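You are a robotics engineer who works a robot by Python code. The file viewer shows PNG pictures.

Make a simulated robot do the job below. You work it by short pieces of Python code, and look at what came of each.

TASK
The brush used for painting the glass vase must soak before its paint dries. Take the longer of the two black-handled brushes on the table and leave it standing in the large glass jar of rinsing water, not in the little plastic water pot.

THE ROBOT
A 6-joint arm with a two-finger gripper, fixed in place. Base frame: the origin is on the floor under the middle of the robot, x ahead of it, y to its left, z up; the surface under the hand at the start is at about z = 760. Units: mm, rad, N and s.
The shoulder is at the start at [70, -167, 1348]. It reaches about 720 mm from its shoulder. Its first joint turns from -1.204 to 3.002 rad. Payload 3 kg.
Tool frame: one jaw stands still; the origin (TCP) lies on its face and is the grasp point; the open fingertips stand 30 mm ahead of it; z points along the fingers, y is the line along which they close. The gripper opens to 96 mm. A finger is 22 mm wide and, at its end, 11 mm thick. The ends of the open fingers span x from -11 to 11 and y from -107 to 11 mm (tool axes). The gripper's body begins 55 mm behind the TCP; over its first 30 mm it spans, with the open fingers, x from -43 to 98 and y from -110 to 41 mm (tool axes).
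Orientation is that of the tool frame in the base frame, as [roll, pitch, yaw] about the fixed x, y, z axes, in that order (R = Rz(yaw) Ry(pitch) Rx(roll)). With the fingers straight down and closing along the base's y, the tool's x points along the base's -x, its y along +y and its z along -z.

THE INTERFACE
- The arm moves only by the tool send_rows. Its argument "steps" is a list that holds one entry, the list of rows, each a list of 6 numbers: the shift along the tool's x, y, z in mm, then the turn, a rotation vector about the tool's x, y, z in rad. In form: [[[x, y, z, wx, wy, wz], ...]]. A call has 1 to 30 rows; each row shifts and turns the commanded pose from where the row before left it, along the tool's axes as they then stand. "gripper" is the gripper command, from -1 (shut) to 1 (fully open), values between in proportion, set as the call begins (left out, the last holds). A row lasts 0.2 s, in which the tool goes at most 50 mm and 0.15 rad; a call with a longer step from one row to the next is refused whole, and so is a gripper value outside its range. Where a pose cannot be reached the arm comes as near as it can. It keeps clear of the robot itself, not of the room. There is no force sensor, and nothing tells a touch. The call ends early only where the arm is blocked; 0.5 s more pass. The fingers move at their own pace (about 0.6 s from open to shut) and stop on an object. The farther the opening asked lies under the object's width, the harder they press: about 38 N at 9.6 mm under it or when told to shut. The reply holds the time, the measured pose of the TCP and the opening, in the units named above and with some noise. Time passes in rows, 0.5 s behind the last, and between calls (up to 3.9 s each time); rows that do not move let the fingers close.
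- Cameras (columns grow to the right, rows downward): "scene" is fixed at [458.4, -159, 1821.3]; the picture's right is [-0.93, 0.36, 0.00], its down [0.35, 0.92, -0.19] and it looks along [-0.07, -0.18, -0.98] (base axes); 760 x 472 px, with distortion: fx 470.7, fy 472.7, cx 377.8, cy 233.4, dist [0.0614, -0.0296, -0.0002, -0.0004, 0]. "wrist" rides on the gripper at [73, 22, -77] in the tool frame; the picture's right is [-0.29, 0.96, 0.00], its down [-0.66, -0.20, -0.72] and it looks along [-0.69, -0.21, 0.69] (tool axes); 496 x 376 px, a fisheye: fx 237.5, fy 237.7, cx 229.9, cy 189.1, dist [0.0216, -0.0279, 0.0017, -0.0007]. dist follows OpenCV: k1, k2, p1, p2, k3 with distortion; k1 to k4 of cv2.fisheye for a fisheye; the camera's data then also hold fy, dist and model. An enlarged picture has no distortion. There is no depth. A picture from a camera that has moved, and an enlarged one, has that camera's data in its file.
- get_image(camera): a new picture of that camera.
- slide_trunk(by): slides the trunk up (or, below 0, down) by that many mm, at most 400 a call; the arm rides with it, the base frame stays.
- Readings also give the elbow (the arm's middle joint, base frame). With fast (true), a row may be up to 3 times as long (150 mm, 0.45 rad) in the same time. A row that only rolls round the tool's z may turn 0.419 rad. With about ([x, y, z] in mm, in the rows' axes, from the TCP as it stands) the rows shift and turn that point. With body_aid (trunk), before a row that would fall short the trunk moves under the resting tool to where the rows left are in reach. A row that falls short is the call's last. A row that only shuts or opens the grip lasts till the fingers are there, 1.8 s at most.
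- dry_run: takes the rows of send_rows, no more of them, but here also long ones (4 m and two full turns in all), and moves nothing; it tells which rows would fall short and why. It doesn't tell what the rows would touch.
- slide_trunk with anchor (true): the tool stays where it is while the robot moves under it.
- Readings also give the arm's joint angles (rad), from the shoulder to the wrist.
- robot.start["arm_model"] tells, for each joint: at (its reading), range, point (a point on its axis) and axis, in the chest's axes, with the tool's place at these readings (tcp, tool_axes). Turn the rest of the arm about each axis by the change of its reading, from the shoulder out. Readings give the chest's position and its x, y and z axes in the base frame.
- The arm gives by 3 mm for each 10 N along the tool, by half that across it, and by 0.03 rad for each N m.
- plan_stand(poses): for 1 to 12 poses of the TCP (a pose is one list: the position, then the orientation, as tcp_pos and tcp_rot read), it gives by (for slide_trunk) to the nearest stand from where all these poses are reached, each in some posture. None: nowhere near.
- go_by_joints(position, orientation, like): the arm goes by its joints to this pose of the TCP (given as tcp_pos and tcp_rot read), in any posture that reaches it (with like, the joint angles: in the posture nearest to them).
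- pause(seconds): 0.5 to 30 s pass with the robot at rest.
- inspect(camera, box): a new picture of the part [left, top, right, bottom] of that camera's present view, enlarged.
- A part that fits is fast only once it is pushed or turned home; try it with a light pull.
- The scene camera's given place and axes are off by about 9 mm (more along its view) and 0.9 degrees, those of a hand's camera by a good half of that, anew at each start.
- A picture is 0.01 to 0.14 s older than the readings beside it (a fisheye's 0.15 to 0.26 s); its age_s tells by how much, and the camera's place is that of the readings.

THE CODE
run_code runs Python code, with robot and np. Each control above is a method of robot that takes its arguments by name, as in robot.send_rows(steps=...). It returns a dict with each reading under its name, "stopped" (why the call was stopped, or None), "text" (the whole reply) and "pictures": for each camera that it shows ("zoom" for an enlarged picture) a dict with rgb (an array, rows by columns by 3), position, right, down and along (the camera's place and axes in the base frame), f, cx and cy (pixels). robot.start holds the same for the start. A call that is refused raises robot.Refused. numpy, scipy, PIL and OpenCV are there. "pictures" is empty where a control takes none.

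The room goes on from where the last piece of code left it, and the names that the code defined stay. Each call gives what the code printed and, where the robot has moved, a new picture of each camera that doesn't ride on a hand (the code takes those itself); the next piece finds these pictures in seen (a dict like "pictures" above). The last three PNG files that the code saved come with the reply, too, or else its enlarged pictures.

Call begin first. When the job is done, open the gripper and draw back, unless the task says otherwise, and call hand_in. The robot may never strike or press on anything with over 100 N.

Request:
begin()

```text
The code runs in /workdir/runs/start0.
time: 0.0
tcp_pos: [485.7, -183.7, 1040.8]
tcp_rot: [-3.141, -0.001, 3.141]
grip_width: 96.0
joint angles: [0.574, -0.129, 0.0, 1.435, -0.12, -2.011, 0.019]
elbow: [235.3, -132.0, 1143.7]
trunk travel left (down, up): [-926.0, 14.0]
chest position: [1.0, -1.6, 1349.2]
chest axes: [[1.0, 0.0002, -0.001], [-0.0002, 1.0, 0.0013], [0.001, -0.0013, 1.0]]
at 0 s; pictures: scene
```

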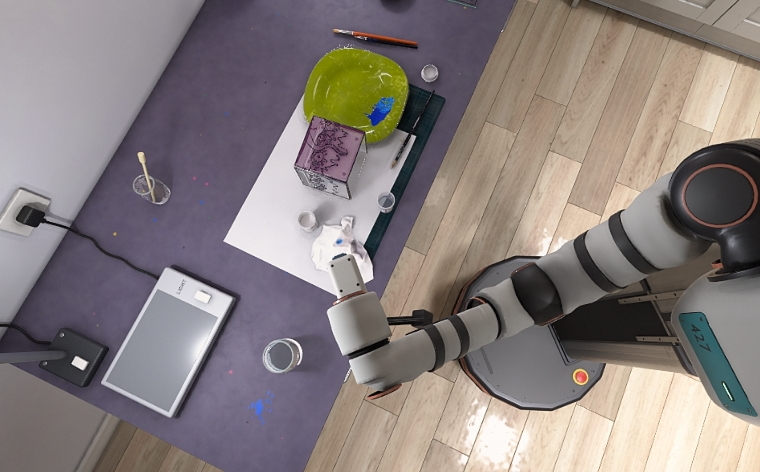

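```python
from PIL import Image
print(robot.start.keys())
for k,v in robot.start.items():
    if k!='pictures': print(k,v)
for k,v in robot.start['pictures'].items():
    print(k,{a:b for a,b in v.items() if a!='rgb'})
r=robot.inspect(camera='scene',box=[350,60,470,200])
Image.fromarray(r['pictures']['zoom']['rgb']).save('a.png')
print({a:b for a,b in r['pictures']['zoom'].items() if a!='rgb'})
r=robot.inspect(camera='scene',box=[230,310,340,400])
Image.fromarray(r['pictures']['zoom']['rgb']).save('b.png')
r=robot.get_image(camera='wrist')
Image.fromarray(r['pictures']['wrist']['rgb']).save('c.png')
print({a:b for a,b in r['pictures']['wrist'].items() if a!='rgb'})
```

```text
dict_keys(['stopped', 'text', 'time', 'tcp_pos', 'tcp_rot', 'grip_width', 'joint angles', 'elbow', 'trunk travel left (down, up)', 'chest position', 'chest axes', 'pictures', 'arm_model'])
stopped None
text time: 0.0
tcp_pos: [485.7, -183.7, 1040.8]
tcp_rot: [-3.141, -0.001, 3.141]
grip_width: 96.0
joint angles: [0.574, -0.129, 0.0, 1.435, -0.12, -2.011, 0.019]
elbow: [235.3, -132.0, 1143.7]
trunk travel left (down, up): [-926.0, 14.0]
chest position: [1.0, -1.6, 1349.2]
chest axes: [[1.0, 0.0002, -0.001], [-0.0002, 1.0, 0.0013], [0.001, -0.0013, 1.0]]
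time 0.0
tcp_pos [485.7, -183.7, 1040.8]
tcp_rot [-3.141, -0.001, 3.141]
grip_width 96.0
joint angles [0.574, -0.129, 0.0, 1.435, -0.12, -2.011, 0.019]
elbow [235.3, -132.0, 1143.7]
trunk travel left (down, up) [-926.0, 14.0]
chest position [1.0, -1.6, 1349.2]
chest axes [[1.0, 0.0002, -0.001], [-0.0002, 1.0, 0.0013], [0.001, -0.0013, 1.0]]
arm_model {'at': [0.57421, -0.12881, 0.0, 1.43501, -0.12008, -2.00992, 0.01885], 'range': [[-1.15192, 2.96706], [-0.40143, 2.56563], [0.0, 0.0], [0.03491, 2.51327], [-2.86234, 2.86234], [-2.00713, 2.00713], [-3.00197, 3.00197]], 'point': [[68.7, -100.9, 0.2], [68.7, -165.1, 0.3], [111.2, -155.1, -65.3], [233.4, -131.7, -203.3], [320.7, -126.7, -192.3], [482.6, -180.5, -116.4], [482.6, -180.6, -171.4]], 'axis': [[0.0, -1.0, 0.0013], [-0.8391, -0.0007, -0.5439], [0.0, 0.0, 0.0], [0.0698, -0.9919, -0.1064], [0.9044, 0.0179, 0.4263], [0.019, -0.9998, 0.0019], [0.0012, -0.0019, -1.0]], 'slides': [False, False, False, False, False, False, False], 'tcp': [482.8, -180.8, -306.4], 'tool_axes': [[-1.0, -0.0002, -0.0012], [-0.0002, 1.0, -0.0019], [0.0012, -0.0019, -1.0]]}
scene {'position': array([ 458.4, -159. , 1821.3]), 'right': array([-0.9339,  0.3574,  0.    ]), 'down': array([ 0.3511,  0.9174, -0.1876]), 'along': array([-0.067 , -0.1752, -0.9823]), 'f': 470.7, 'cx': 377.8, 'cy': 233.4, 'fy': 472.7, 'dist': array([ 0.0614, -0.0296, -0.0002, -0.0004,  0.    ]), 'model': 'radial', 'age_s': 0.087}
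wrist {'position': array([ 412.8, -163. , 1116.9]), 'right': array([2.923e-01, 9.564e-01, 8.000e-04]), 'down': array([ 0.6615, -0.2027,  0.7221]), 'along': array([ 0.6907, -0.2105, -0.6918]), 'f': 237.5, 'cx': 229.9, 'cy': 189.1, 'fy': 237.7, 'dist': array([ 0.0216, -0.0279,  0.0017, -0.0007]), 'model': 'fisheye', 'age_s': 0.225}
{'position': array([ 458.4, -159. , 1821.3]), 'right': array([-0.9339,  0.3574,  0.    ]), 'down': array([ 0.3511,  0.9174, -0.1876]), 'along': array([-0.067 , -0.1752, -0.9823]), 'f': 1610.9, 'cx': 270.1, 'cy': 586.1, 'age_s': 0.087}
{'position': array([ 412.8, -163. , 1116.9]), 'right': array([2.923e-01, 9.564e-01, 8.000e-04]), 'down': array([ 0.6615, -0.2027,  0.7221]), 'along': array([ 0.6907, -0.2105, -0.6918]), 'f': 237.5, 'cx': 229.9, 'cy': 189.1, 'fy': 237.7, 'dist': array([ 0.0216, -0.0279,  0.0017, -0.0007]), 'model': 'fisheye', 'age_s': 0.225}
at 0 s; pictures: a.png, b.png, c.png
```

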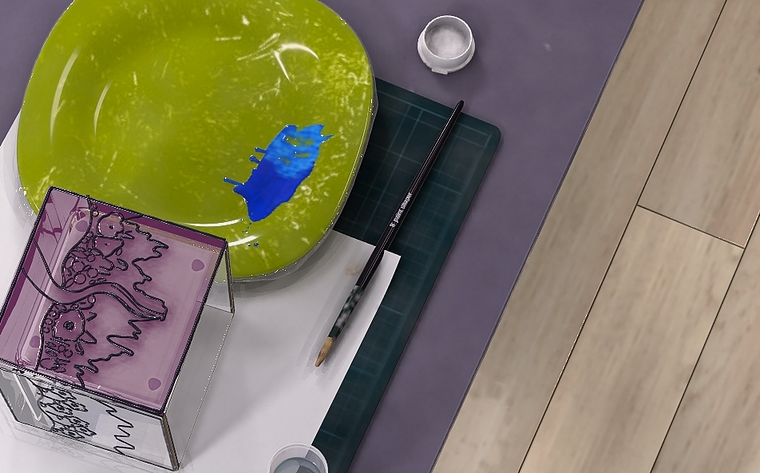

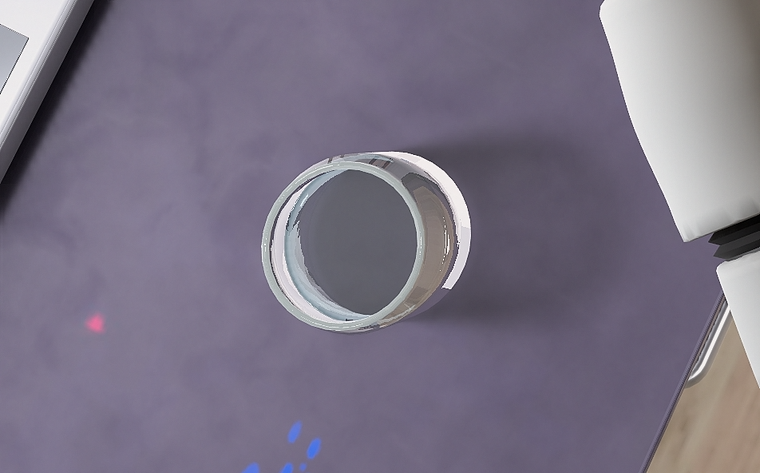

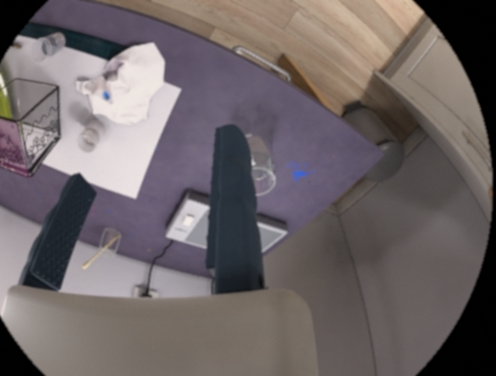

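```python
r=robot.inspect(camera='scene',box=[320,0,490,90])
Image.fromarray(r['pictures']['zoom']['rgb']).save('a.png')
r=robot.inspect(camera='scene',box=[100,135,210,215])
Image.fromarray(r['pictures']['zoom']['rgb']).save('b.png')
r=robot.inspect(camera='scene',box=[280,170,430,280])
Image.fromarray(r['pictures']['zoom']['rgb']).save('c.png')
```

```text
at 0 s; pictures: a.png, b.png, c.png
```

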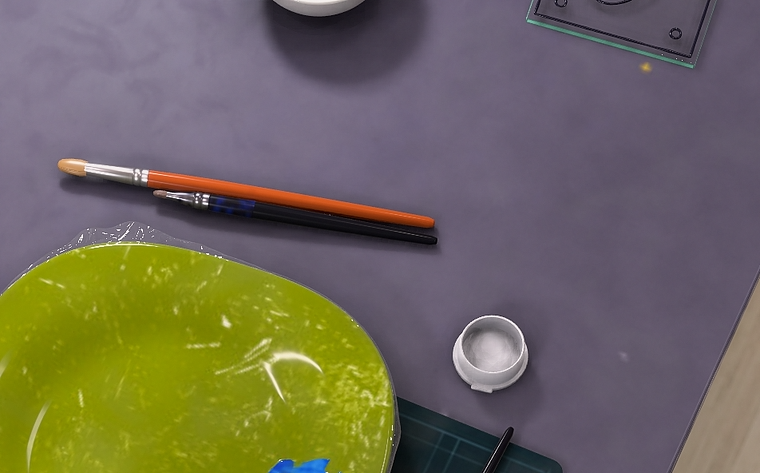

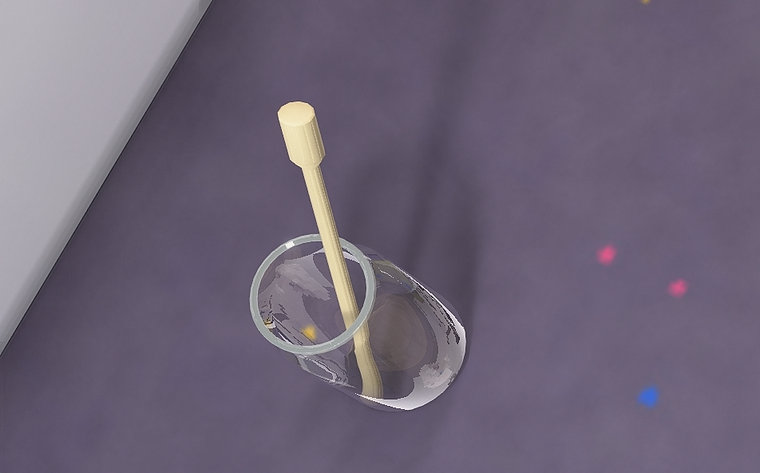

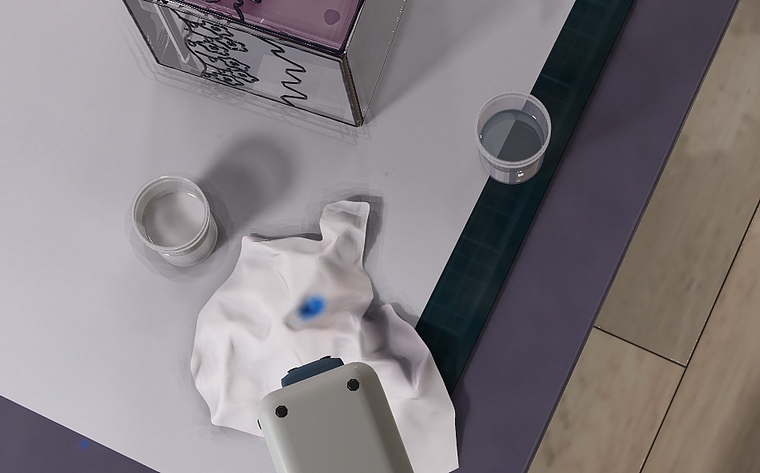

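```python
import cv2
from scipy.spatial.transform import Rotation as Rot
np.set_printoptions(precision=2,suppress=True)
def ray(cam,u,v):
    fy=cam.get('fy',cam['f'])
    K=np.array([[cam['f'],0,cam['cx']],[0,fy,cam['cy']],[0,0,1.]])
    p=np.array([[[u,v]]],float)
    if cam.get('model')=='fisheye':
        xd=(u-cam['cx'])/cam['f']; yd=(v-cam['cy'])/fy
        td=np.hypot(xd,yd); k=cam['dist']; t=td
        for i in range(30):
            t=td/(1+k[0]*t**2+k[1]*t**4+k[2]*t**6+k[3]*t**8)
        d=np.array([xd/td*np.sin(t),yd/td*np.sin(t),np.cos(t)])
    elif 'dist' in cam:
        x,y=cv2.undistortPoints(p,K,np.array(cam['dist']))[0,0]; d=np.array([x,y,1])
    else:
        d=np.array([(u-cam['cx'])/cam['f'],(v-cam['cy'])/fy,1])
    d=d[0]*np.array(cam['right'])+d[1]*np.array(cam['down'])+d[2]*np.array(cam['along'])
    return np.array(cam['position']),d/np.linalg.norm(d)
def onz(cam,u,v,z):
    o,d=ray(cam,u,v); return o+d*(z-o[2])/d[2]
def proj(cam,P):
    q=np.array(P,float)-np.array(cam['position'])
    c=np.array([q@cam['right'],q@cam['down'],q@cam['along']])
    fy=cam.get('fy',cam['f'])
    if cam.get('model')=='fisheye':
        r=np.hypot(c[0],c[1]); t=np.arctan2(r,c[2]); k=cam['dist']
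        td=t*(1+k[0]*t**2+k[1]*t**4+k[2]*t**6+k[3]*t**8)
        return np.array([cam['cx']+cam['f']*td*c[0]/r,cam['cy']+fy*td*c[1]/r])
    x,y=c[0]/c[2],c[1]/c[2]
    if 'dist' in cam:
        k=cam['dist']; r2=x*x+y*y; s=1+k[0]*r2+k[1]*r2*r2
        x,y=x*s+2*k[2]*x*y+k[3]*(r2+2*x*x),y*s+k[2]*(r2+2*y*y)+2*k[3]*x*y
    return np.array([cam['cx']+cam['f']*x,cam['cy']+fy*y])
def zoom(camera,box,name=None):
    r=robot.inspect(camera=camera,box=box); z=r['pictures']['zoom']
    if name: Image.fromarray(z['rgb']).save(name)
    return z
z1=zoom('scene',[350,60,470,200])
z2=zoom('scene',[320,0,490,90])
z3=zoom('scene',[230,310,340,400])
z4=zoom('scene',[280,170,430,280])
A0=onz(z1,318,367,766);A1=onz(z1,462,101,766)
print('A',A0,A1,np.linalg.norm(A0-A1))
B0=onz(z2,153,193,764);B1=onz(z2,438,241,764)
print('B',B0,B1,np.linalg.norm(B0-B1))
O0=onz(z2,58,164,764);O1=onz(z2,435,222,764)
print('O',O0,O1,np.linalg.norm(O0-O1))
for z in (760,820,850,880):
    print(z,'jar rim',onz(z3,343,246,z),np.linalg.norm(onz(z3,262,246,z)-onz(z3,425,246,z)))
print('jar base',onz(z3,392,232,760))
print('water pot',onz(z4,513,128,790))
print('lid pot',onz(z1,446,42,775))
for p in [(376,100),(360,175),(330,235),(290,275),(240,293)]: print('plate',onz(z1,*p,780))
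for p in [(228,240),(165,412),(50,187)]: print('vase top',onz(z1,*p,860))
for p in [(235,312),(177,470)]: print('vase base',onz(z1,*p,762))
for p in [(640,0),(432,472)]: print('table edge',onz(z1,*p,760))
```

```text
A [ 301.2  -478.14  766.  ] [ 134.7  -625.08  766.  ] 222.06627569880783
B [ 265.57 -825.78  764.  ] [ 129.75 -742.66  764.  ] 159.23650439888863
O [ 308.42 -861.14  764.  ] [ 127.01 -753.91  764.  ] 210.72506906416447
760 jar rim [ 685.47 -171.88  760.  ] 67.12701550303844
820 jar rim [ 672.63 -171.15  820.  ] 63.33202734683165
850 jar rim [ 666.21 -170.78  850.  ] 61.43453326872817
880 jar rim [ 659.79 -170.42  880.  ] 59.5370391906248
jar base [ 664.81 -169.96  760.  ]
water pot [ 343.39 -408.23  790.  ]
lid pot [ 130.98 -666.86  775.  ]
plate [ 194.79 -641.06  780.  ]
plate [ 225.81 -592.91  780.  ]
plate [ 261.24 -559.26  780.  ]
plate [ 297.33 -541.98  780.  ]
plate [ 333.83 -542.06  780.  ]
vase top [ 337.95 -548.46  860.  ]
vase top [ 414.42 -456.44  860.  ]
vase top [ 431.3 -622.6  860. ]
vase base [ 339.81 -536.95  762.  ]
vase base [ 416.49 -445.45  762.  ]
table edge [ -16.71 -654.69  760.  ]
table edge [ 254.98 -382.71  760.  ]
at 0 s; pictures: 009_zoom.png, 010_zoom.png, 011_zoom.png
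```

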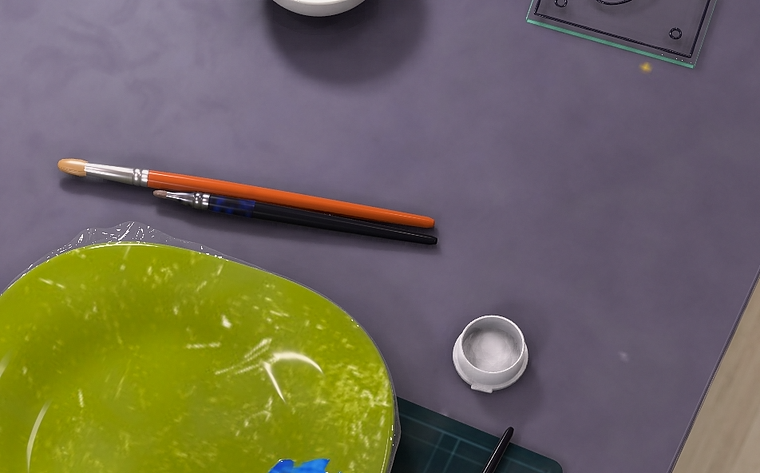

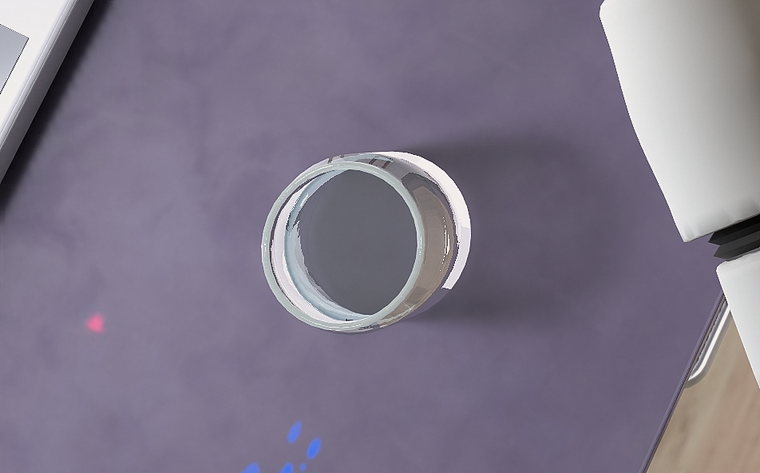

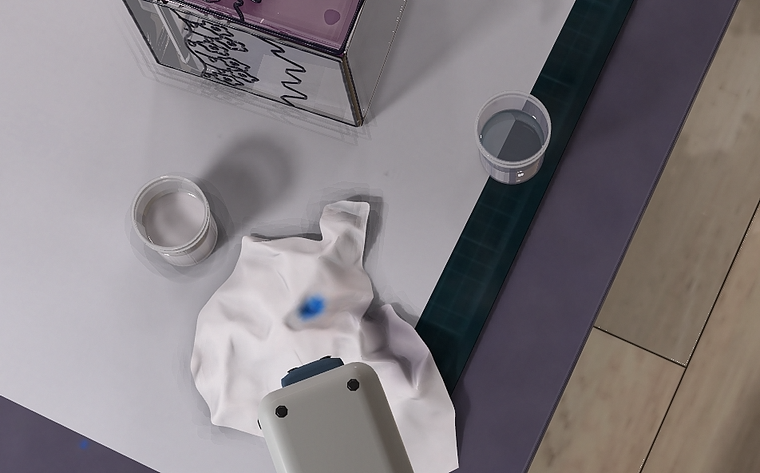

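```python
from scipy.optimize import least_squares
AM=robot.start['arm_model']
at=np.array(AM['at']);rng=np.array(AM['range']);PT=np.array(AM['point']);AX=np.array(AM['axis'])
print(np.array(AM['tool_axes']))
idx=[0,1,3,4,5,6]
def fk(q,chest=np.array([1,-1.6,1349.2]),pts=False):
    R=np.eye(3);t=np.zeros(3);P=[]
    for i in idx:
        P.append(R@PT[i]+t+chest)
        Ri=Rot.from_rotvec(AX[i]/np.linalg.norm(AX[i])*(q[i]-at[i])).as_matrix()
        ti=PT[i]-Ri@PT[i]
        t=R@ti+t;R=R@Ri
    p=R@np.array(AM['tcp'])+t+chest
    M=R@np.array(AM['tool_axes']).T
    return (p,M,np.array(P)) if pts else (p,M)
def ik(p,M,q0,chest):
    def f(x):
        q=np.zeros(7);q[idx]=x
        pp,MM=fk(q,chest)
        return np.r_[(pp-p)/200,Rot.from_matrix(MM@M.T).as_rotvec()]
    x0=np.clip(np.array(q0)[idx],rng[idx,0]+1e-4,rng[idx,1]-1e-4)
    s=least_squares(f,x0,bounds=(rng[idx,0],rng[idx,1]))
    q=np.zeros(7);q[idx]=s.x
    return q,np.linalg.norm(s.fun)
def iks(p,M,chest,n=12):
    out=[];rs=np.random.RandomState(0)
    for k in range(n):
        q0=rs.uniform(rng[:,0],rng[:,1]) if k else at
        q,e=ik(p,M,q0,chest)
        if e<2e-3 and not any(np.abs(q-o).max()<0.05 for o in out): out.append(q)
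    return out
def frame(x,z):
    z=np.array(z,float);z/=np.linalg.norm(z);x=np.array(x,float);x=x-z*(x@z);x/=np.linalg.norm(x)
    return np.c_[x,np.cross(z,x),z]
u=(A0-A1)/np.linalg.norm(A0-A1)
G=A1+u*75; G[2]=792
for dz in (0,-100,-200):
    ch=np.array([1,-1.6,1349.2+dz])
    for s in (-1,1):
        print('dz',dz,'grasp s',s,iks(G,frame(s*u,[0,0,-1]),ch))
        for yaw in (-60,0,60):
          for pitch in (0,20):
            a=np.radians(yaw);b=np.radians(pitch)
            z=np.array([np.cos(a)*np.cos(b),np.sin(a)*np.cos(b),-np.sin(b)])
            M=frame([0,0,-s],z)
            p=np.array([665,-170,920])-25*z
            print('    rel',yaw,pitch,iks(p,M,ch,6))
```

```text
[[-1. -0. -0.]
 [-0.  1. -0.]
 [ 0. -0. -1.]]
dz 0 grasp s -1 []
    rel -60 0 []
    rel -60 20 []
    rel 0 0 []
    rel 0 20 [array([ 0.81,  0.11,  0.  ,  0.11,  2.82, -0.31,  0.36])]
    rel 60 0 []
    rel 60 20 []
dz 0 grasp s 1 []
    rel -60 0 []
    rel -60 20 []
    rel 0 0 []
    rel 0 20 [array([ 0.81, -0.1 ,  0.  ,  0.12,  0.29,  0.31, -0.32])]
    rel 60 0 []
    rel 60 20 []
dz -100 grasp s -1 [array([-0.48,  1.13,  0.  ,  1.14,  1.38, -0.96, -1.2 ]), array([-0.32,  1.08,  0.  ,  0.6 , -1.56,  1.  ,  1.36])]
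    rel -60 0 []
    rel -60 20 []
    rel 0 0 []
    rel 0 20 [array([ 0.41, -0.13,  0.  ,  1.11, -0.3 , -0.31, -2.95]), array([ 0.41,  0.14,  0.  ,  1.1 , -2.8 ,  0.3 , -0.22])]
    rel 60 0 []
    rel 60 20 []
dz -100 grasp s 1 [array([-0.48,  1.13,  0.  ,  1.14,  1.38, -0.96,  1.94]), array([-0.32,  1.08,  0.  ,  0.6 , -1.56,  1.  , -1.78])]
    rel -60 0 []
    rel -60 20 []
    rel 0 0 [array([ 0.43, -0.12,  0.  ,  0.91,  0.2 ,  0.24, -0.3 ])]
    rel 0 20 [array([ 0.41, -0.13,  0.  ,  1.11, -0.3 , -0.31,  0.19]), array([ 0.41,  0.14,  0.  ,  1.1 , -2.8 ,  0.3 ,  2.92])]
    rel 60 0 []
    rel 60 20 []
dz -200 grasp s -1 []
    rel -60 0 []
    rel -60 20 []
    rel 0 0 []
    rel 0 20 []
    rel 60 0 []
    rel 60 20 []
dz -200 grasp s 1 []
    rel -60 0 []
    rel -60 20 []
    rel 0 0 []
    rel 0 20 [array([ 0.45, -0.17,  0.  ,  1.46, -0.19, -0.7 ,  0.03])]
    rel 60 0 []
    rel 60 20 []
at 0 s; pictures: none, as the robot has not moved
```

```python
def pose(r): return np.array(r['tcp_pos']),Rot.from_euler('xyz',r['tcp_rot']).as_matrix()
last=robot.start
def show(r):
    print({k:r[k] for k in ('stopped','time','tcp_pos','tcp_rot','grip_width','joint angles','elbow','chest position')})
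def wr(name=None,scale=2):
    w=robot.get_image(camera='wrist')['pictures']['wrist']
    if name: Image.fromarray(w['rgb']).resize((496*scale,376*scale),Image.LANCZOS).save(name)
    return w
wj0=zoom('wrist',[200,110,320,210],'a.png')
last=robot.send_rows(steps=[[[0,0,0,0,0,0]]*3],gripper=-0.55)
show(last);print(last['text']);print(last['pictures'].keys())
robot.pause(seconds=0.5)
w=wr('b.png')
```

```text
{'stopped': None, 'time': 2.1, 'tcp_pos': [484.0, -182.2, 1040.3], 'tcp_rot': [3.14, 0.004, 3.141], 'grip_width': 22.0, 'joint angles': [0.567, -0.133, 0.0, 1.447, -0.122, -2.009, 0.017], 'elbow': [231.4, -132.3, 1142.0], 'chest position': [0.8, -1.3, 1349.3]}
time: 2.1
tcp_pos: [484.0, -182.2, 1040.3]
tcp_rot: [3.14, 0.004, 3.141]
grip_width: 22.0
joint angles: [0.567, -0.133, 0.0, 1.447, -0.122, -2.009, 0.017]
elbow: [231.4, -132.3, 1142.0]
joints allow a turn about the tool's z of: [2.967, -2.967]
trunk travel left (down, up): [-926.0, 14.0]
chest position: [0.8, -1.3, 1349.3]
chest axes: [[1.0, 0.0, -0.0008], [0.0, 1.0, 0.0011], [0.0008, -0.0011, 1.0]]
dict_keys([])
at 3 s; pictures: scene, a.png, b.png
```

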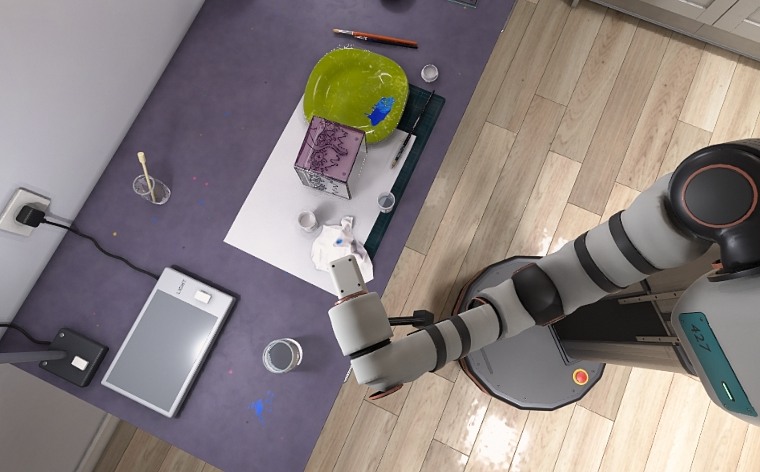

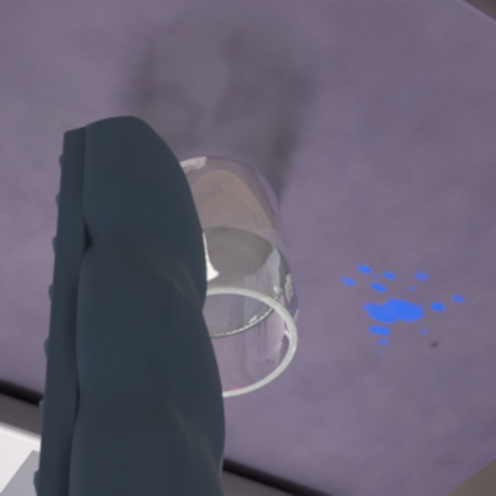

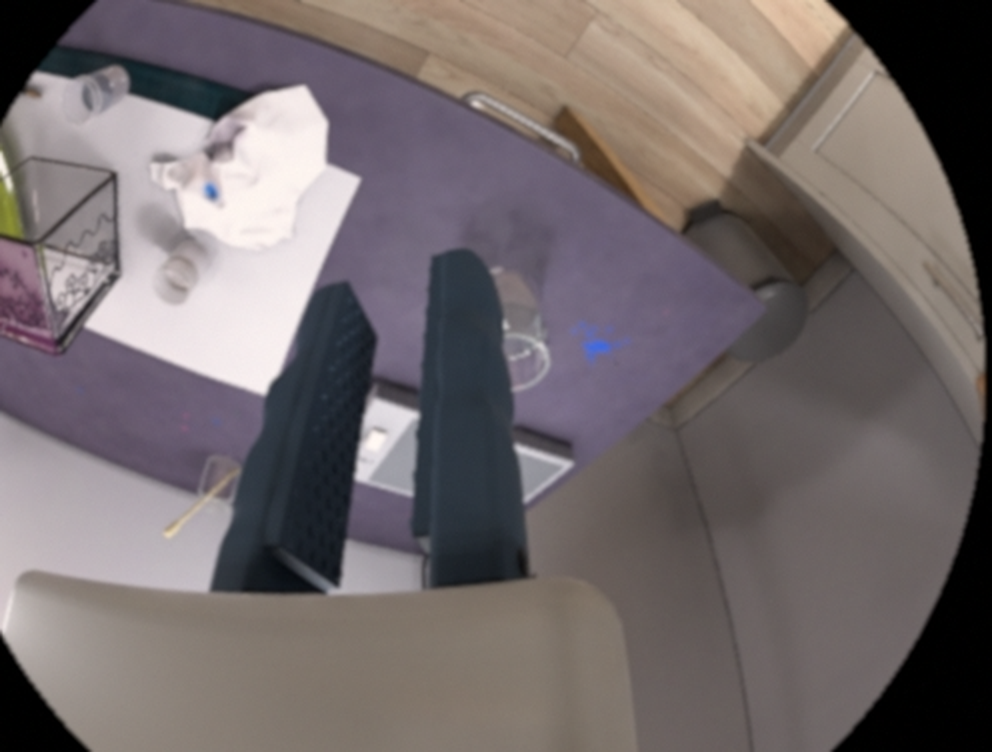

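```python
def rows_to(p0,M0,p1,M1,step=30,astep=0.12,n=None):
    rv=Rot.from_matrix(M0.T@M1).as_rotvec()
    if n is None: n=int(max(1,np.ceil(np.linalg.norm(p1-p0)/step),np.ceil(np.linalg.norm(rv)/astep)))
    rows=[];M=M0
    for i in range(n):
        rows.append([float(a) for a in np.r_[M.T@((p1-p0)/n),rv/n]])
        M=M@Rot.from_rotvec(rv/n).as_matrix()
    return rows
def move(p1,M1=None,step=30,astep=0.12,dry=False,**kw):
    global last
    p0,M0=pose(last)
    if M1 is None: M1=M0
    rows=rows_to(p0,M0,np.array(p1,float),M1,step,astep)
    if dry:
        r=robot.dry_run(steps=[rows]);print(r['text']);return r
    last=robot.send_rows(steps=[rows],**kw);show(last);return last
Md=frame([-1,0,0],[0,0,-1])
move([500,-250,980],Md,dry=True)
move([500,-250,980],Md)
robot.pause(seconds=0.5)
wa=wr('a.png')
c=proj(wa,[665,-170,810]);print(c)
wj1=zoom('wrist',[int(c[0]-60),int(c[1]-60),int(c[0]+60),int(c[1]+60)],'b.png')
```

```text
every row is in reach
{'stopped': None, 'time': 3.9, 'tcp_pos': [500.9, -251.3, 980.6], 'tcp_rot': [3.141, -0.008, -3.14], 'grip_width': 22.0, 'joint angles': [0.6, 0.066, 0.0, 1.168, 0.052, -1.773, -0.028], 'elbow': [243.1, -183.0, 1146.5], 'chest position': [1.2, -3.8, 1347.9]}
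[318.91 164.9 ]
at 4 s; pictures: scene, a.png, b.png
```

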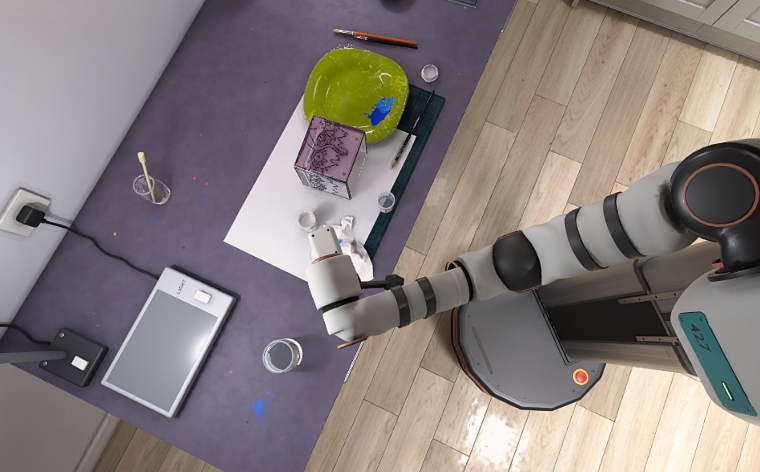

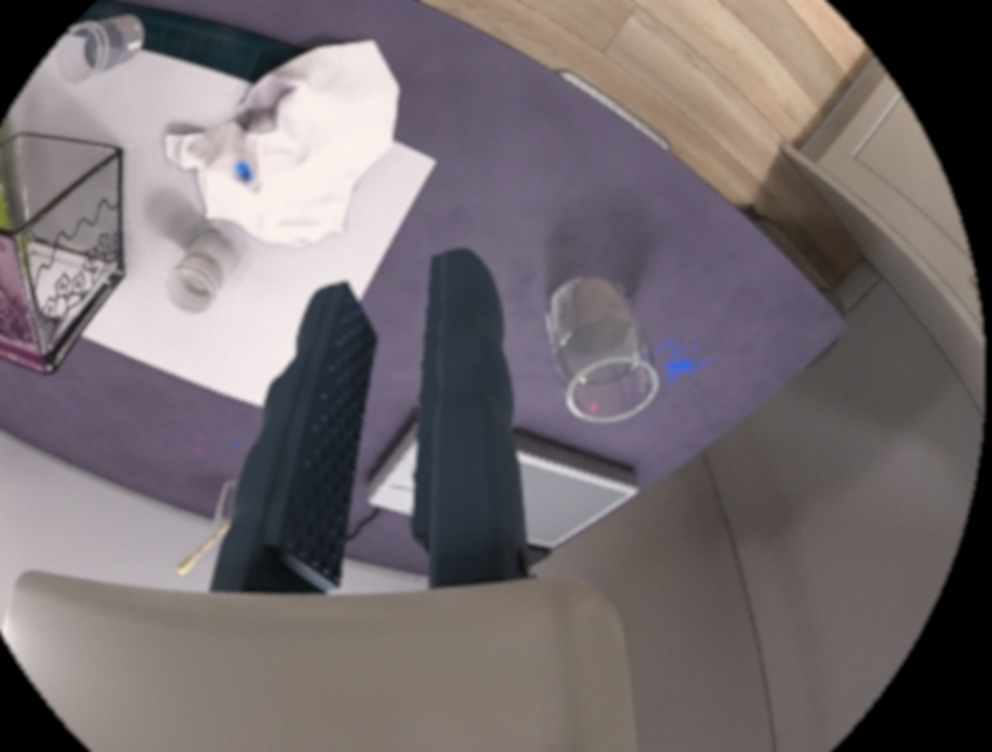

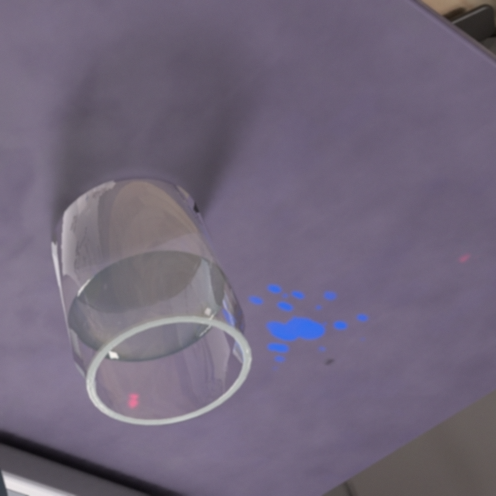

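```python
move([600,-260,980],Md,dry=True)
move([600,-260,980],Md)
robot.pause(seconds=0.5)
wb=wr('a.png')
c=proj(wb,[665,-190,820]);print(c)
wj2=zoom('wrist',[int(c[0]-70),int(c[1]-70),int(c[0]+70),int(c[1]+70)],'b.png')
```

```text
would fall short: row 3, 4 (row 3: the arm is stretched; short by 11.0 mm and 0.0 rad; no clear posture reaches the last pose from here; it does with the tool turned by [0.0, -0.524, 0.0] rad about the base axes; with body_aid the robot looks for a place from which the rows are in reach)
{'stopped': None, 'time': 5.4, 'tcp_pos': [562.5, -255.0, 978.8], 'tcp_rot': [-3.139, -0.003, -3.138], 'grip_width': 22.0, 'joint angles': [1.089, 0.056, 0.0, 0.276, 0.023, -1.368, -0.056], 'elbow': [314.6, -182.1, 1253.5], 'chest position': [2.0, -2.1, 1348.5]}
[306.75 136.69]
at 6 s; pictures: scene, a.png, b.png
```

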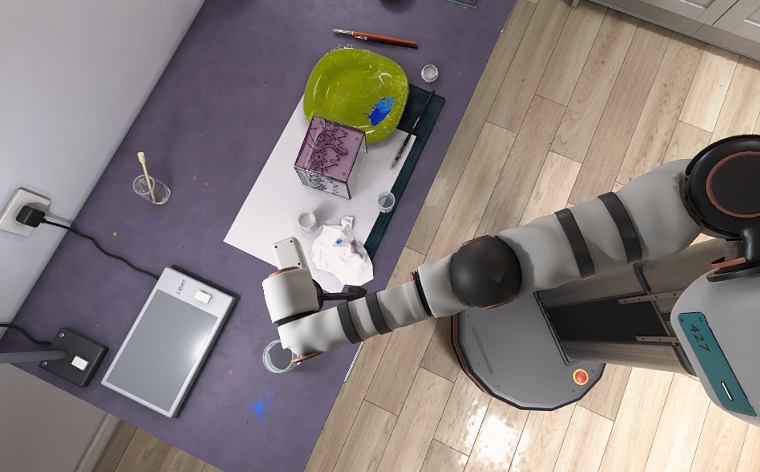

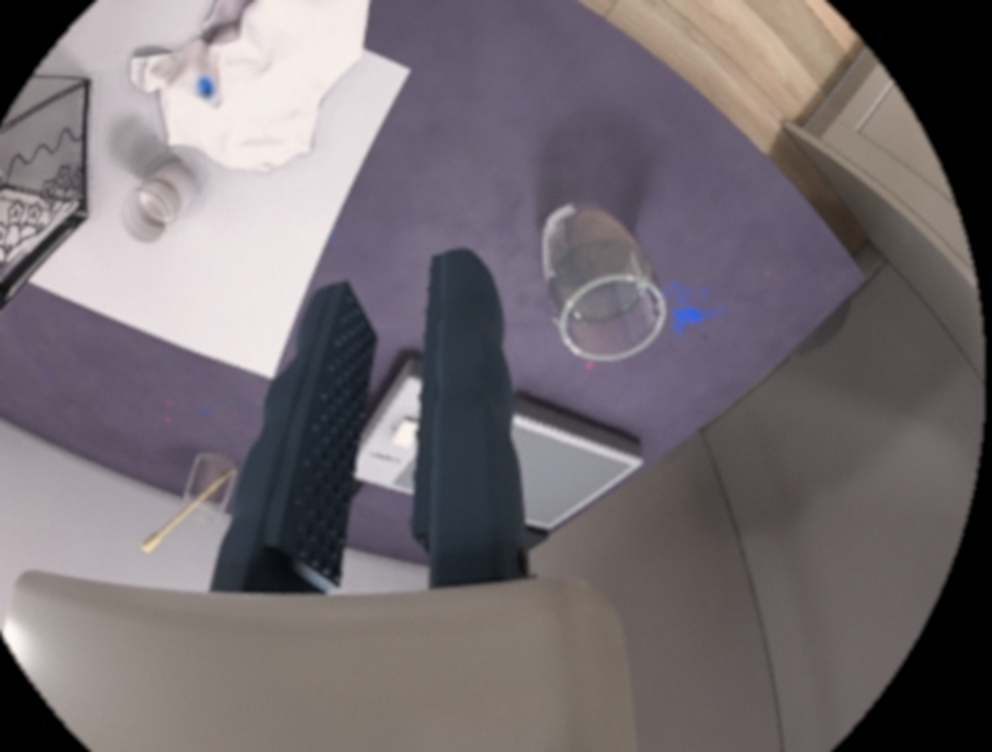

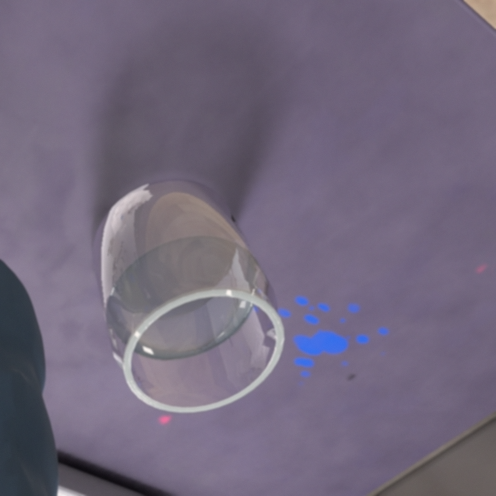

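```python
rim={0:(wj0,[(215,290),(250,293),(280,311),(294,340),(285,365),(258,385),(228,393)]),
1:(wj1,[(90,385),(100,356),(130,332),(170,321),(205,320),(235,330),(248,358),(235,388),(195,412),(145,421),(105,411)]),
2:(wj2,[(126,365),(137,333),(170,305),(215,293),(255,298),(277,320),(279,345),(260,378),(220,403),(180,410),(143,397)])}
def res(x):
    out=[]
    for cam,pts in rim.values():
        for p in pts: out.append(np.linalg.norm(onz(cam,*p,x[2])[:2]-x[:2])-x[3])
    return out
s=least_squares(res,[665,-190,860,30]);print(s.x,np.abs(s.fun).max())
def tri(obs):
    A=np.zeros((3,3));b=np.zeros(3);rs=[ray(c,*p) for c,p in obs]
    for o,d in rs:
        Pm=np.eye(3)-np.outer(d,d);A+=Pm;b+=Pm@o
    X=np.linalg.solve(A,b)
    return X,np.array([np.linalg.norm(np.cross(X-o,d)) for o,d in rs])
print('pink',tri([(wj1,(133,401)),(wj2,(165,420))]),onz(wj2,165,420,760),onz(z3,95,323,760))
print('blue',tri([(wj0,(458,299)),(wj1,(362,317)),(wj2,(383,331))]),onz(wj2,383,331,760))
print('blue2',tri([(wj0,(421,276)),(wj1,(330,296)),(wj2,(354,308))]),onz(wj2,354,308,760))
print('dark',tri([(wj0,(434,344)),(wj1,(329,361)),(wj2,(351,377))]),onz(wj2,351,377,760))
```

```text
[ 669.17 -199.49  857.9    29.29] 0.9942734269334466
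pink (array([ 802.22, -207.27,  762.28]), array([1.04, 1.04])) [ 804.44 -208.11  760.  ] [ 790.13 -179.17  760.  ]
blue (array([759.81, -88.29, 769.16]), array([0.17, 0.29, 0.27])) [768.01 -83.64 760.  ]
blue2 (array([ 737.82, -105.64,  770.49]), array([0.35, 0.54, 0.2 ])) [ 746.64 -100.88  760.  ]
dark (array([ 790.4 , -101.62,  768.75]), array([0.36, 0.42, 0.15])) [799.54 -97.44 760.  ]
at 6 s; pictures: none, as the robot has not moved
```

```python
off=np.array([10,-28,0])
Mg=frame(-u,[0,0,-1])
Gv=A1+u*60+off;Gv[2]=930
print(Gv)
ch=np.array(last['chest position'])
for dz in (0,-50,-100,-130):
  for z in (930,790):
    p=Gv.copy();p[2]=z
    for q in iks(p,Mg,ch+[0,0,dz],16):
        print(dz,z,q,fk(q,ch+[0,0,dz],True)[2][2])
move([450,-330,980],Md,dry=True)
print(robot.plan_stand(poses=[[*map(float,Gv),*map(float,Rot.from_matrix(Mg).as_euler('xyz'))],[*map(float,Gv[:2]),790.,*map(float,Rot.from_matrix(Mg).as_euler('xyz'))]])['text'])
move(Gv+[0,0,40],Mg,dry=True)
```

```text
[ 189.69 -613.38  930.  ]
0 930 [-0.43  1.22  0.    1.01  1.52 -1.03 -1.35] [  58.45 -414.15 1256.27]
0 930 [-0.19  1.14  0.    0.42 -1.56  1.11  1.22] [  77.   -406.27 1236.99]
-100 790 [ 0.    0.99  0.    0.64  1.19 -1.11 -1.57] [  98.69 -386.42 1104.39]
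-130 790 [-0.33  1.16  0.    0.94  1.44 -1.06 -1.38] [  62.43 -407.69 1110.21]
-130 790 [-0.09  1.11  0.    0.33 -1.64  1.1   1.17] [  87.9  -402.02 1099.39]
every row is in reach
by: None
would fall short: row 13, 14, 15, 16, 17, 18 (row 13: the arm can't take that pose from this posture; short by 3.0 mm and 0.0 rad; another posture of the arm reaches the last pose; with body_aid the robot looks for a place from which the rows are in reach)
at 6 s; pictures: scene
```

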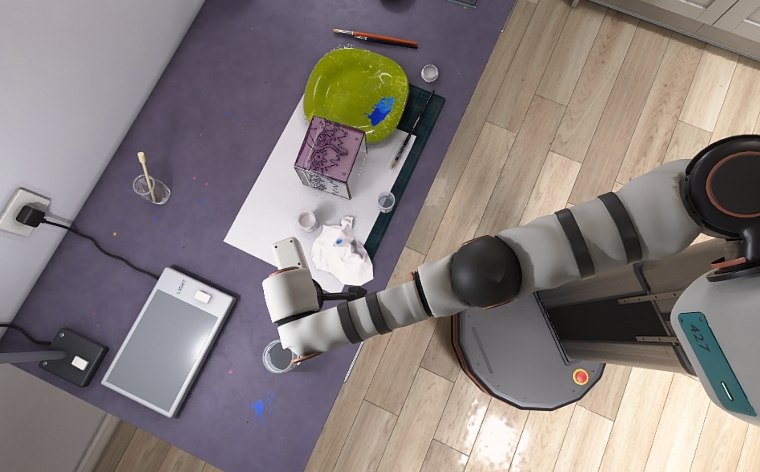

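```python
Gv=A1+u*70+off;Gv[2]=950
q0=np.array(last['joint angles'])
print(fk(q0,ch)[0],last['tcp_pos'])
for z in (910,930,950,970,990):
    p=Gv.copy();p[2]=z
    print(z,iks(p,Mg,ch,16))
q1,e=ik(Gv,Mg,[-0.43,1.22,0,1.01,1.52,-1.03,-1.35],ch);print(q1,e)
qm,e=ik(np.array([440,-400,1000.]),frame([-1,-0.3,0],[0,0,-1]),[0.5,0.5,0,1.2,0.5,-1.6,-0.3],ch);print(qm,e)
def jpath(qs,n):
    out=[]
    for a,b in zip(qs[:-1],qs[1:]):
        for t in np.linspace(0,1,n+1)[1:]: out.append(a+(b-a)*t)
    return out
for q in jpath([q0,qm,q1],8):
    p,M=fk(q,ch);print(q,p,M[:,2])
```

```text
[ 562.51 -254.39  982.26] [562.5, -255.0, 978.8]
910 [array([-0.26,  1.1 ,  0.  ,  0.93,  1.35, -1.08, -1.37]), array([-0.03,  1.08,  0.  ,  0.31, -1.7 ,  1.09,  1.18])]
930 [array([-0.45,  1.23,  0.  ,  1.06,  1.52, -1.02, -1.3 ]), array([-0.23,  1.15,  0.  ,  0.48, -1.55,  1.1 ,  1.28])]
950 [array([-0.7 ,  1.42,  0.  ,  1.15,  1.78, -0.89, -1.28]), array([-0.42,  1.24,  0.  ,  0.61, -1.39,  1.08,  1.34])]
970 [array([-0.68,  1.36,  0.  ,  0.72, -1.12,  1.01,  1.36])]
990 []
[-0.7   1.42  0.    1.15  1.78 -0.89 -1.28] 6.383691999766366e-12
[ 0.43  0.53  0.    1.34  0.49 -1.8  -0.41] 7.665954375663923e-10
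[ 1.01  0.12  0.    0.41  0.08 -1.42 -0.1 ] [ 552.37 -279.62  975.3 ] [-0.    0.02 -1.  ]
[ 0.92  0.17  0.    0.54  0.14 -1.48 -0.14] [ 540.18 -304.21  971.07] [ 0.    0.03 -1.  ]
[ 0.84  0.23  0.    0.68  0.2  -1.53 -0.19] [ 526.22 -327.43  969.69] [ 0.01  0.04 -1.  ]
[ 0.76  0.29  0.    0.81  0.26 -1.58 -0.23] [ 510.78 -348.54  971.16] [ 0.01  0.04 -1.  ]
[ 0.68  0.35  0.    0.94  0.32 -1.64 -0.28] [ 494.19 -366.87  975.3 ] [ 0.02  0.04 -1.  ]
[ 0.59  0.41  0.    1.08  0.38 -1.69 -0.32] [ 476.73 -381.83  981.79] [ 0.02  0.03 -1.  ]
[ 0.51  0.47  0.    1.21  0.43 -1.75 -0.36] [ 458.62 -392.96  990.2 ] [ 0.01  0.02 -1.  ]
[ 0.43  0.53  0.    1.34  0.49 -1.8  -0.41] [ 440. -400. 1000.] [-0. -0. -1.]
[ 0.29  0.64  0.    1.32  0.65 -1.69 -0.52] [ 400.6  -427.41  962.14] [-0.03  0.04 -1.  ]
[ 0.15  0.75  0.    1.29  0.81 -1.57 -0.63] [ 358.73 -454.48  935.09] [-0.04  0.08 -1.  ]
[ 0.01  0.86  0.    1.27  0.97 -1.46 -0.73] [ 317.43 -481.33  918.75] [-0.05  0.1  -0.99]
[-0.13  0.97  0.    1.24  1.14 -1.34 -0.84] [ 279.44 -507.98  912.26] [-0.05  0.11 -0.99]
[-0.28  1.08  0.    1.22  1.3  -1.23 -0.95] [ 247.02 -534.29  914.16] [-0.04  0.11 -0.99]
[-0.42  1.2   0.    1.19  1.46 -1.12 -1.06] [ 221.89 -559.9   922.57] [-0.03  0.09 -1.  ]
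[-0.56  1.31  0.    1.17  1.62 -1.   -1.17] [ 205.13 -584.3   935.3 ] [-0.02  0.05 -1.  ]
[-0.7   1.42  0.    1.15  1.78 -0.89 -1.28] [ 197.18 -606.76  950.  ] [-0. -0. -1.]
at 6 s; pictures: none, as the robot has not moved
```

```python
def path(wps,step=30,astep=0.12,go=True,**kw):
    global last
    p0,M0=pose(last);rows=[]
    for p1,M1 in wps:
        p1=np.array(p1,float)
        if M1 is None: M1=M0
        rows+=rows_to(p0,M0,p1,M1,step,astep);p0,M0=p1,M1
    t=robot.dry_run(steps=[rows])['text'];print(len(rows),t)
    if go and 'every row is in reach' in t:
        last=robot.send_rows(steps=[rows],**kw);show(last);return True
    return False
Gv[2]=930
ok=path([([420,-380,990],frame([-1,-0.3,0],[0,0,-1])),([290,-500,975],frame([-1,-0.6,0],[0,0,-1])),(Gv,Mg)])
if ok:
    robot.pause(seconds=0.5)
    wc=wr('a.png')
```

```text
18 would fall short: row 13, 14, 15, 16, 17, 18 (row 13: the arm can't take that pose from this posture; short by 24.0 mm and 0.035 rad; another posture of the arm reaches the last pose; with body_aid the robot looks for a place from which the rows are in reach)
at 6 s; pictures: scene
```

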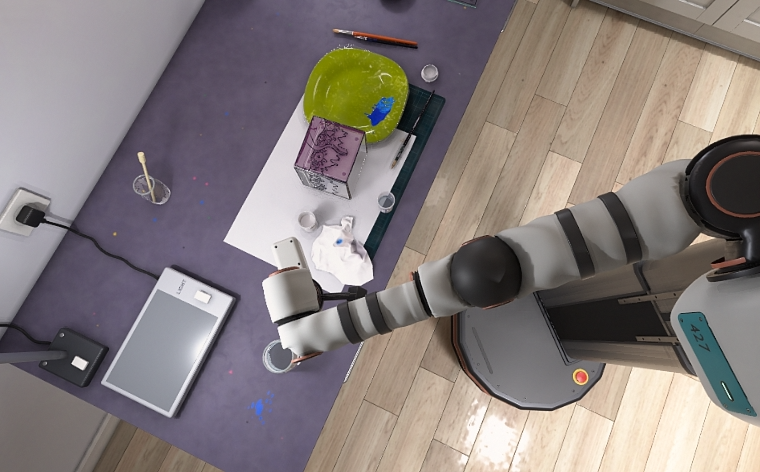

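```python
for xy in [(420,-380),(380,-420),(340,-460),(300,-500),(260,-545),(230,-575),(197,-607)]:
    q=np.array([0.43,0.53,0,1.34,0.49,-1.8,-0.41]) if xy[0]>330 else np.array([-0.2,1.,0,1.2,1.2,-1.2,-1.0])
    print(xy)
    for z in (900,920,940,960,980):
        qq,e=ik(np.array([*xy,z]),Mg,q,ch)
        print('   ',z,qq,round(e,4))
```

```text
(420, -380)
    900 [ 0.33  0.41  0.    1.16  0.39 -1.52 -0.88] 0.0
    920 [ 0.31  0.43  0.    1.25  0.41 -1.59 -0.86] 0.0
    940 [ 0.3   0.46  0.    1.34  0.44 -1.66 -0.83] 0.0
    960 [ 0.29  0.49  0.    1.41  0.47 -1.72 -0.8 ] 0.0
    980 [ 0.29  0.52  0.    1.48  0.51 -1.78 -0.77] 0.0
(380, -420)
    900 [ 0.17  0.56  0.    1.27  0.56 -1.49 -0.88] 0.0
    920 [ 0.15  0.61  0.    1.36  0.6  -1.54 -0.84] 0.0
    940 [ 0.13  0.65  0.    1.44  0.65 -1.6  -0.8 ] 0.0
    960 [ 0.11  0.7   0.    1.52  0.7  -1.64 -0.76] 0.0
    980 [ 0.1   0.75  0.    1.59  0.75 -1.68 -0.71] 0.0
(340, -460)
    900 [ 0.02  0.73  0.    1.32  0.74 -1.4  -0.89] 0.0
    920 [-0.02  0.79  0.    1.41  0.8  -1.44 -0.84] 0.0
    940 [-0.07  0.86  0.    1.49  0.87 -1.46 -0.78] 0.0
    960 [-0.11  0.95  0.    1.57  0.95 -1.46 -0.72] 0.0
    980 [-0.15  1.05  0.    1.64  1.04 -1.45 -0.66] 0.0
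(300, -500)
    900 [-0.13  0.89  0.    1.31  0.93 -1.28 -0.94] 0.0
    920 [-0.2   0.98  0.    1.4   1.01 -1.28 -0.87] 0.0
    940 [-0.29  1.09  0.    1.49  1.11 -1.25 -0.8 ] 0.0
    960 [-0.4   1.24  0.    1.57  1.24 -1.17 -0.73] 0.0
    980 [-0.66  1.56  0.    1.62  1.52 -0.92 -0.66] 0.0083
(260, -545)
    900 [-0.22  1.    0.    1.19  1.11 -1.16 -1.07] 0.0
    920 [-0.34  1.11  0.    1.3   1.22 -1.13 -0.99] 0.0
    940 [-0.48  1.27  0.    1.39  1.37 -1.04 -0.93] 0.0
    960 [-0.83  1.61  0.    1.44  1.75 -0.76 -0.91] 0.0073
    980 [-0.77  1.62  0.    1.41  1.79 -0.86 -0.95] 0.0575
(230, -575)
    900 [-0.25  1.05  0.    1.07  1.22 -1.11 -1.21] 0.0
    920 [-0.39  1.17  0.    1.19  1.35 -1.06 -1.13] 0.0
    940 [-0.58  1.34  0.    1.28  1.54 -0.95 -1.07] 0.0
    960 [-0.96  1.68  0.    1.29  2.04 -0.7  -1.17] 0.0153
    980 [-0.9   1.68  0.    1.25  2.06 -0.8  -1.21] 0.0653
(197, -607)
    900 [-0.17  1.05  0.    0.84  1.28 -1.1  -1.43] 0.0
    920 [-0.35  1.16  0.    0.99  1.43 -1.06 -1.34] 0.0
    940 [-0.56  1.31  0.    1.1   1.62 -0.97 -1.28] 0.0
    960 [-0.93  1.59  0.    1.15  2.08 -0.76 -1.35] 0.0
    980 [-1.1   1.74  0.    1.05  2.43 -0.77 -1.54] 0.0423
at 6 s; pictures: none, as the robot has not moved
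```

```python
Gv[2]=925
ok=path([([410,-370,975],frame([-1,-0.4,0],[0,0,-1])),([300,-480,935],Mg),(Gv,Mg)])
if ok:
    robot.pause(seconds=0.5)
    wc=wr('a.png')
    c=proj(wc,(A0+A1)/2+off);print(c,proj(wc,A0+off),proj(wc,A1+off))
```

```text
19 every row is in reach
{'stopped': None, 'time': 10.6, 'tcp_pos': [195.7, -608.5, 921.9], 'tcp_rot': [3.141, 0.0, -2.417], 'grip_width': 22.0, 'joint angles': [-0.431, 1.213, 0.0, 1.047, 1.491, -1.021, -1.304], 'elbow': [55.8, -412.7, 1251.5], 'chest position': [-0.0, -2.8, 1348.0]}
[242.1  104.89] [263.3  176.27] [208.26   5.77]
at 11 s; pictures: scene, a.png
```

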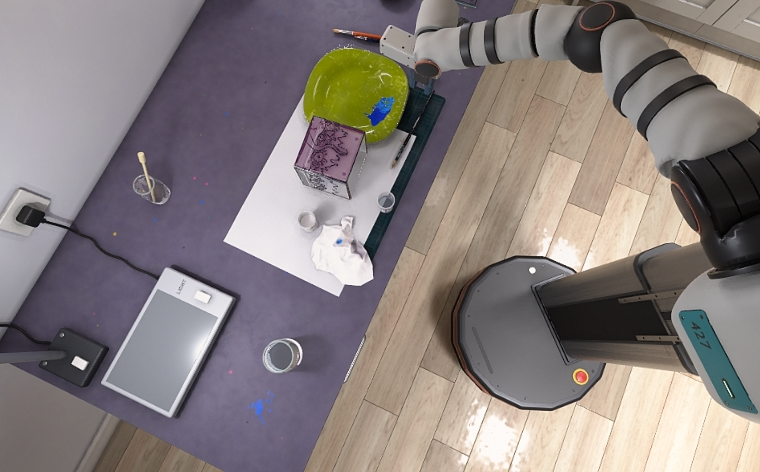

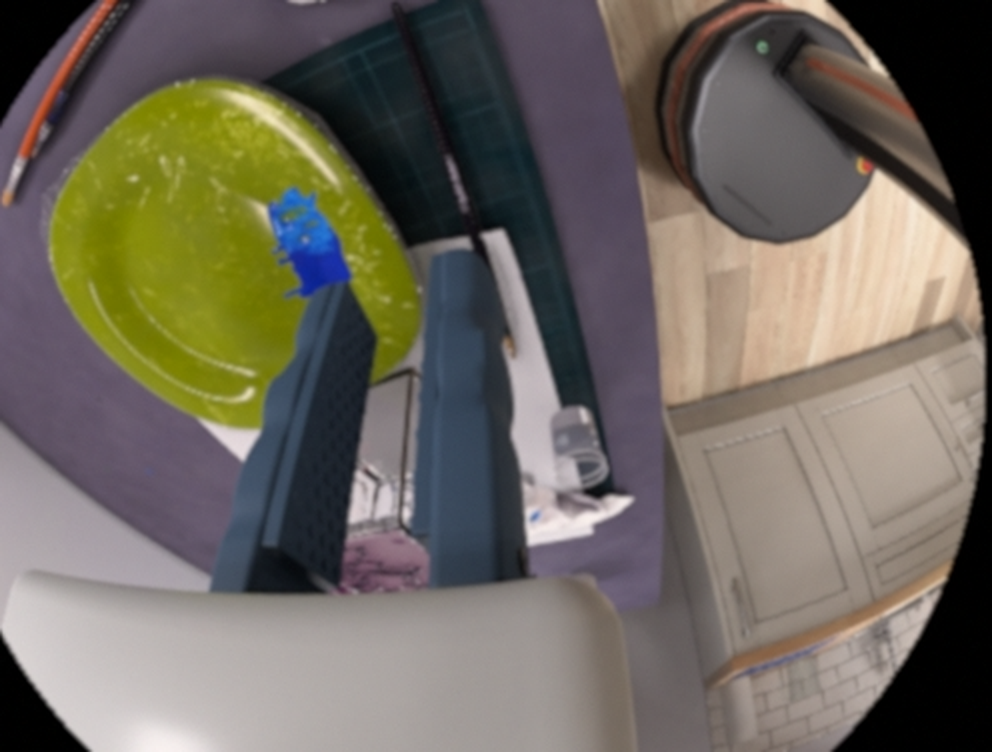

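```python
wb1=zoom('wrist',[170,0,290,130],'a.png')
wb1b=zoom('wrist',[200,90,300,190],'b.png')
last=robot.slide_trunk(by=-70);show(last)
robot.pause(seconds=0.5)
wd=wr('c.png')
```

```text
{'stopped': None, 'time': 12.6, 'tcp_pos': [197.4, -606.8, 854.5], 'tcp_rot': [3.141, 0.0, -2.417], 'grip_width': 22.0, 'joint angles': [-0.436, 1.216, 0.0, 1.056, 1.494, -1.018, -1.295], 'elbow': [58.5, -413.0, 1186.0], 'chest position': [-0.7, -4.0, 1279.3]}
at 13 s; pictures: scene, a.png, b.png, c.png
```

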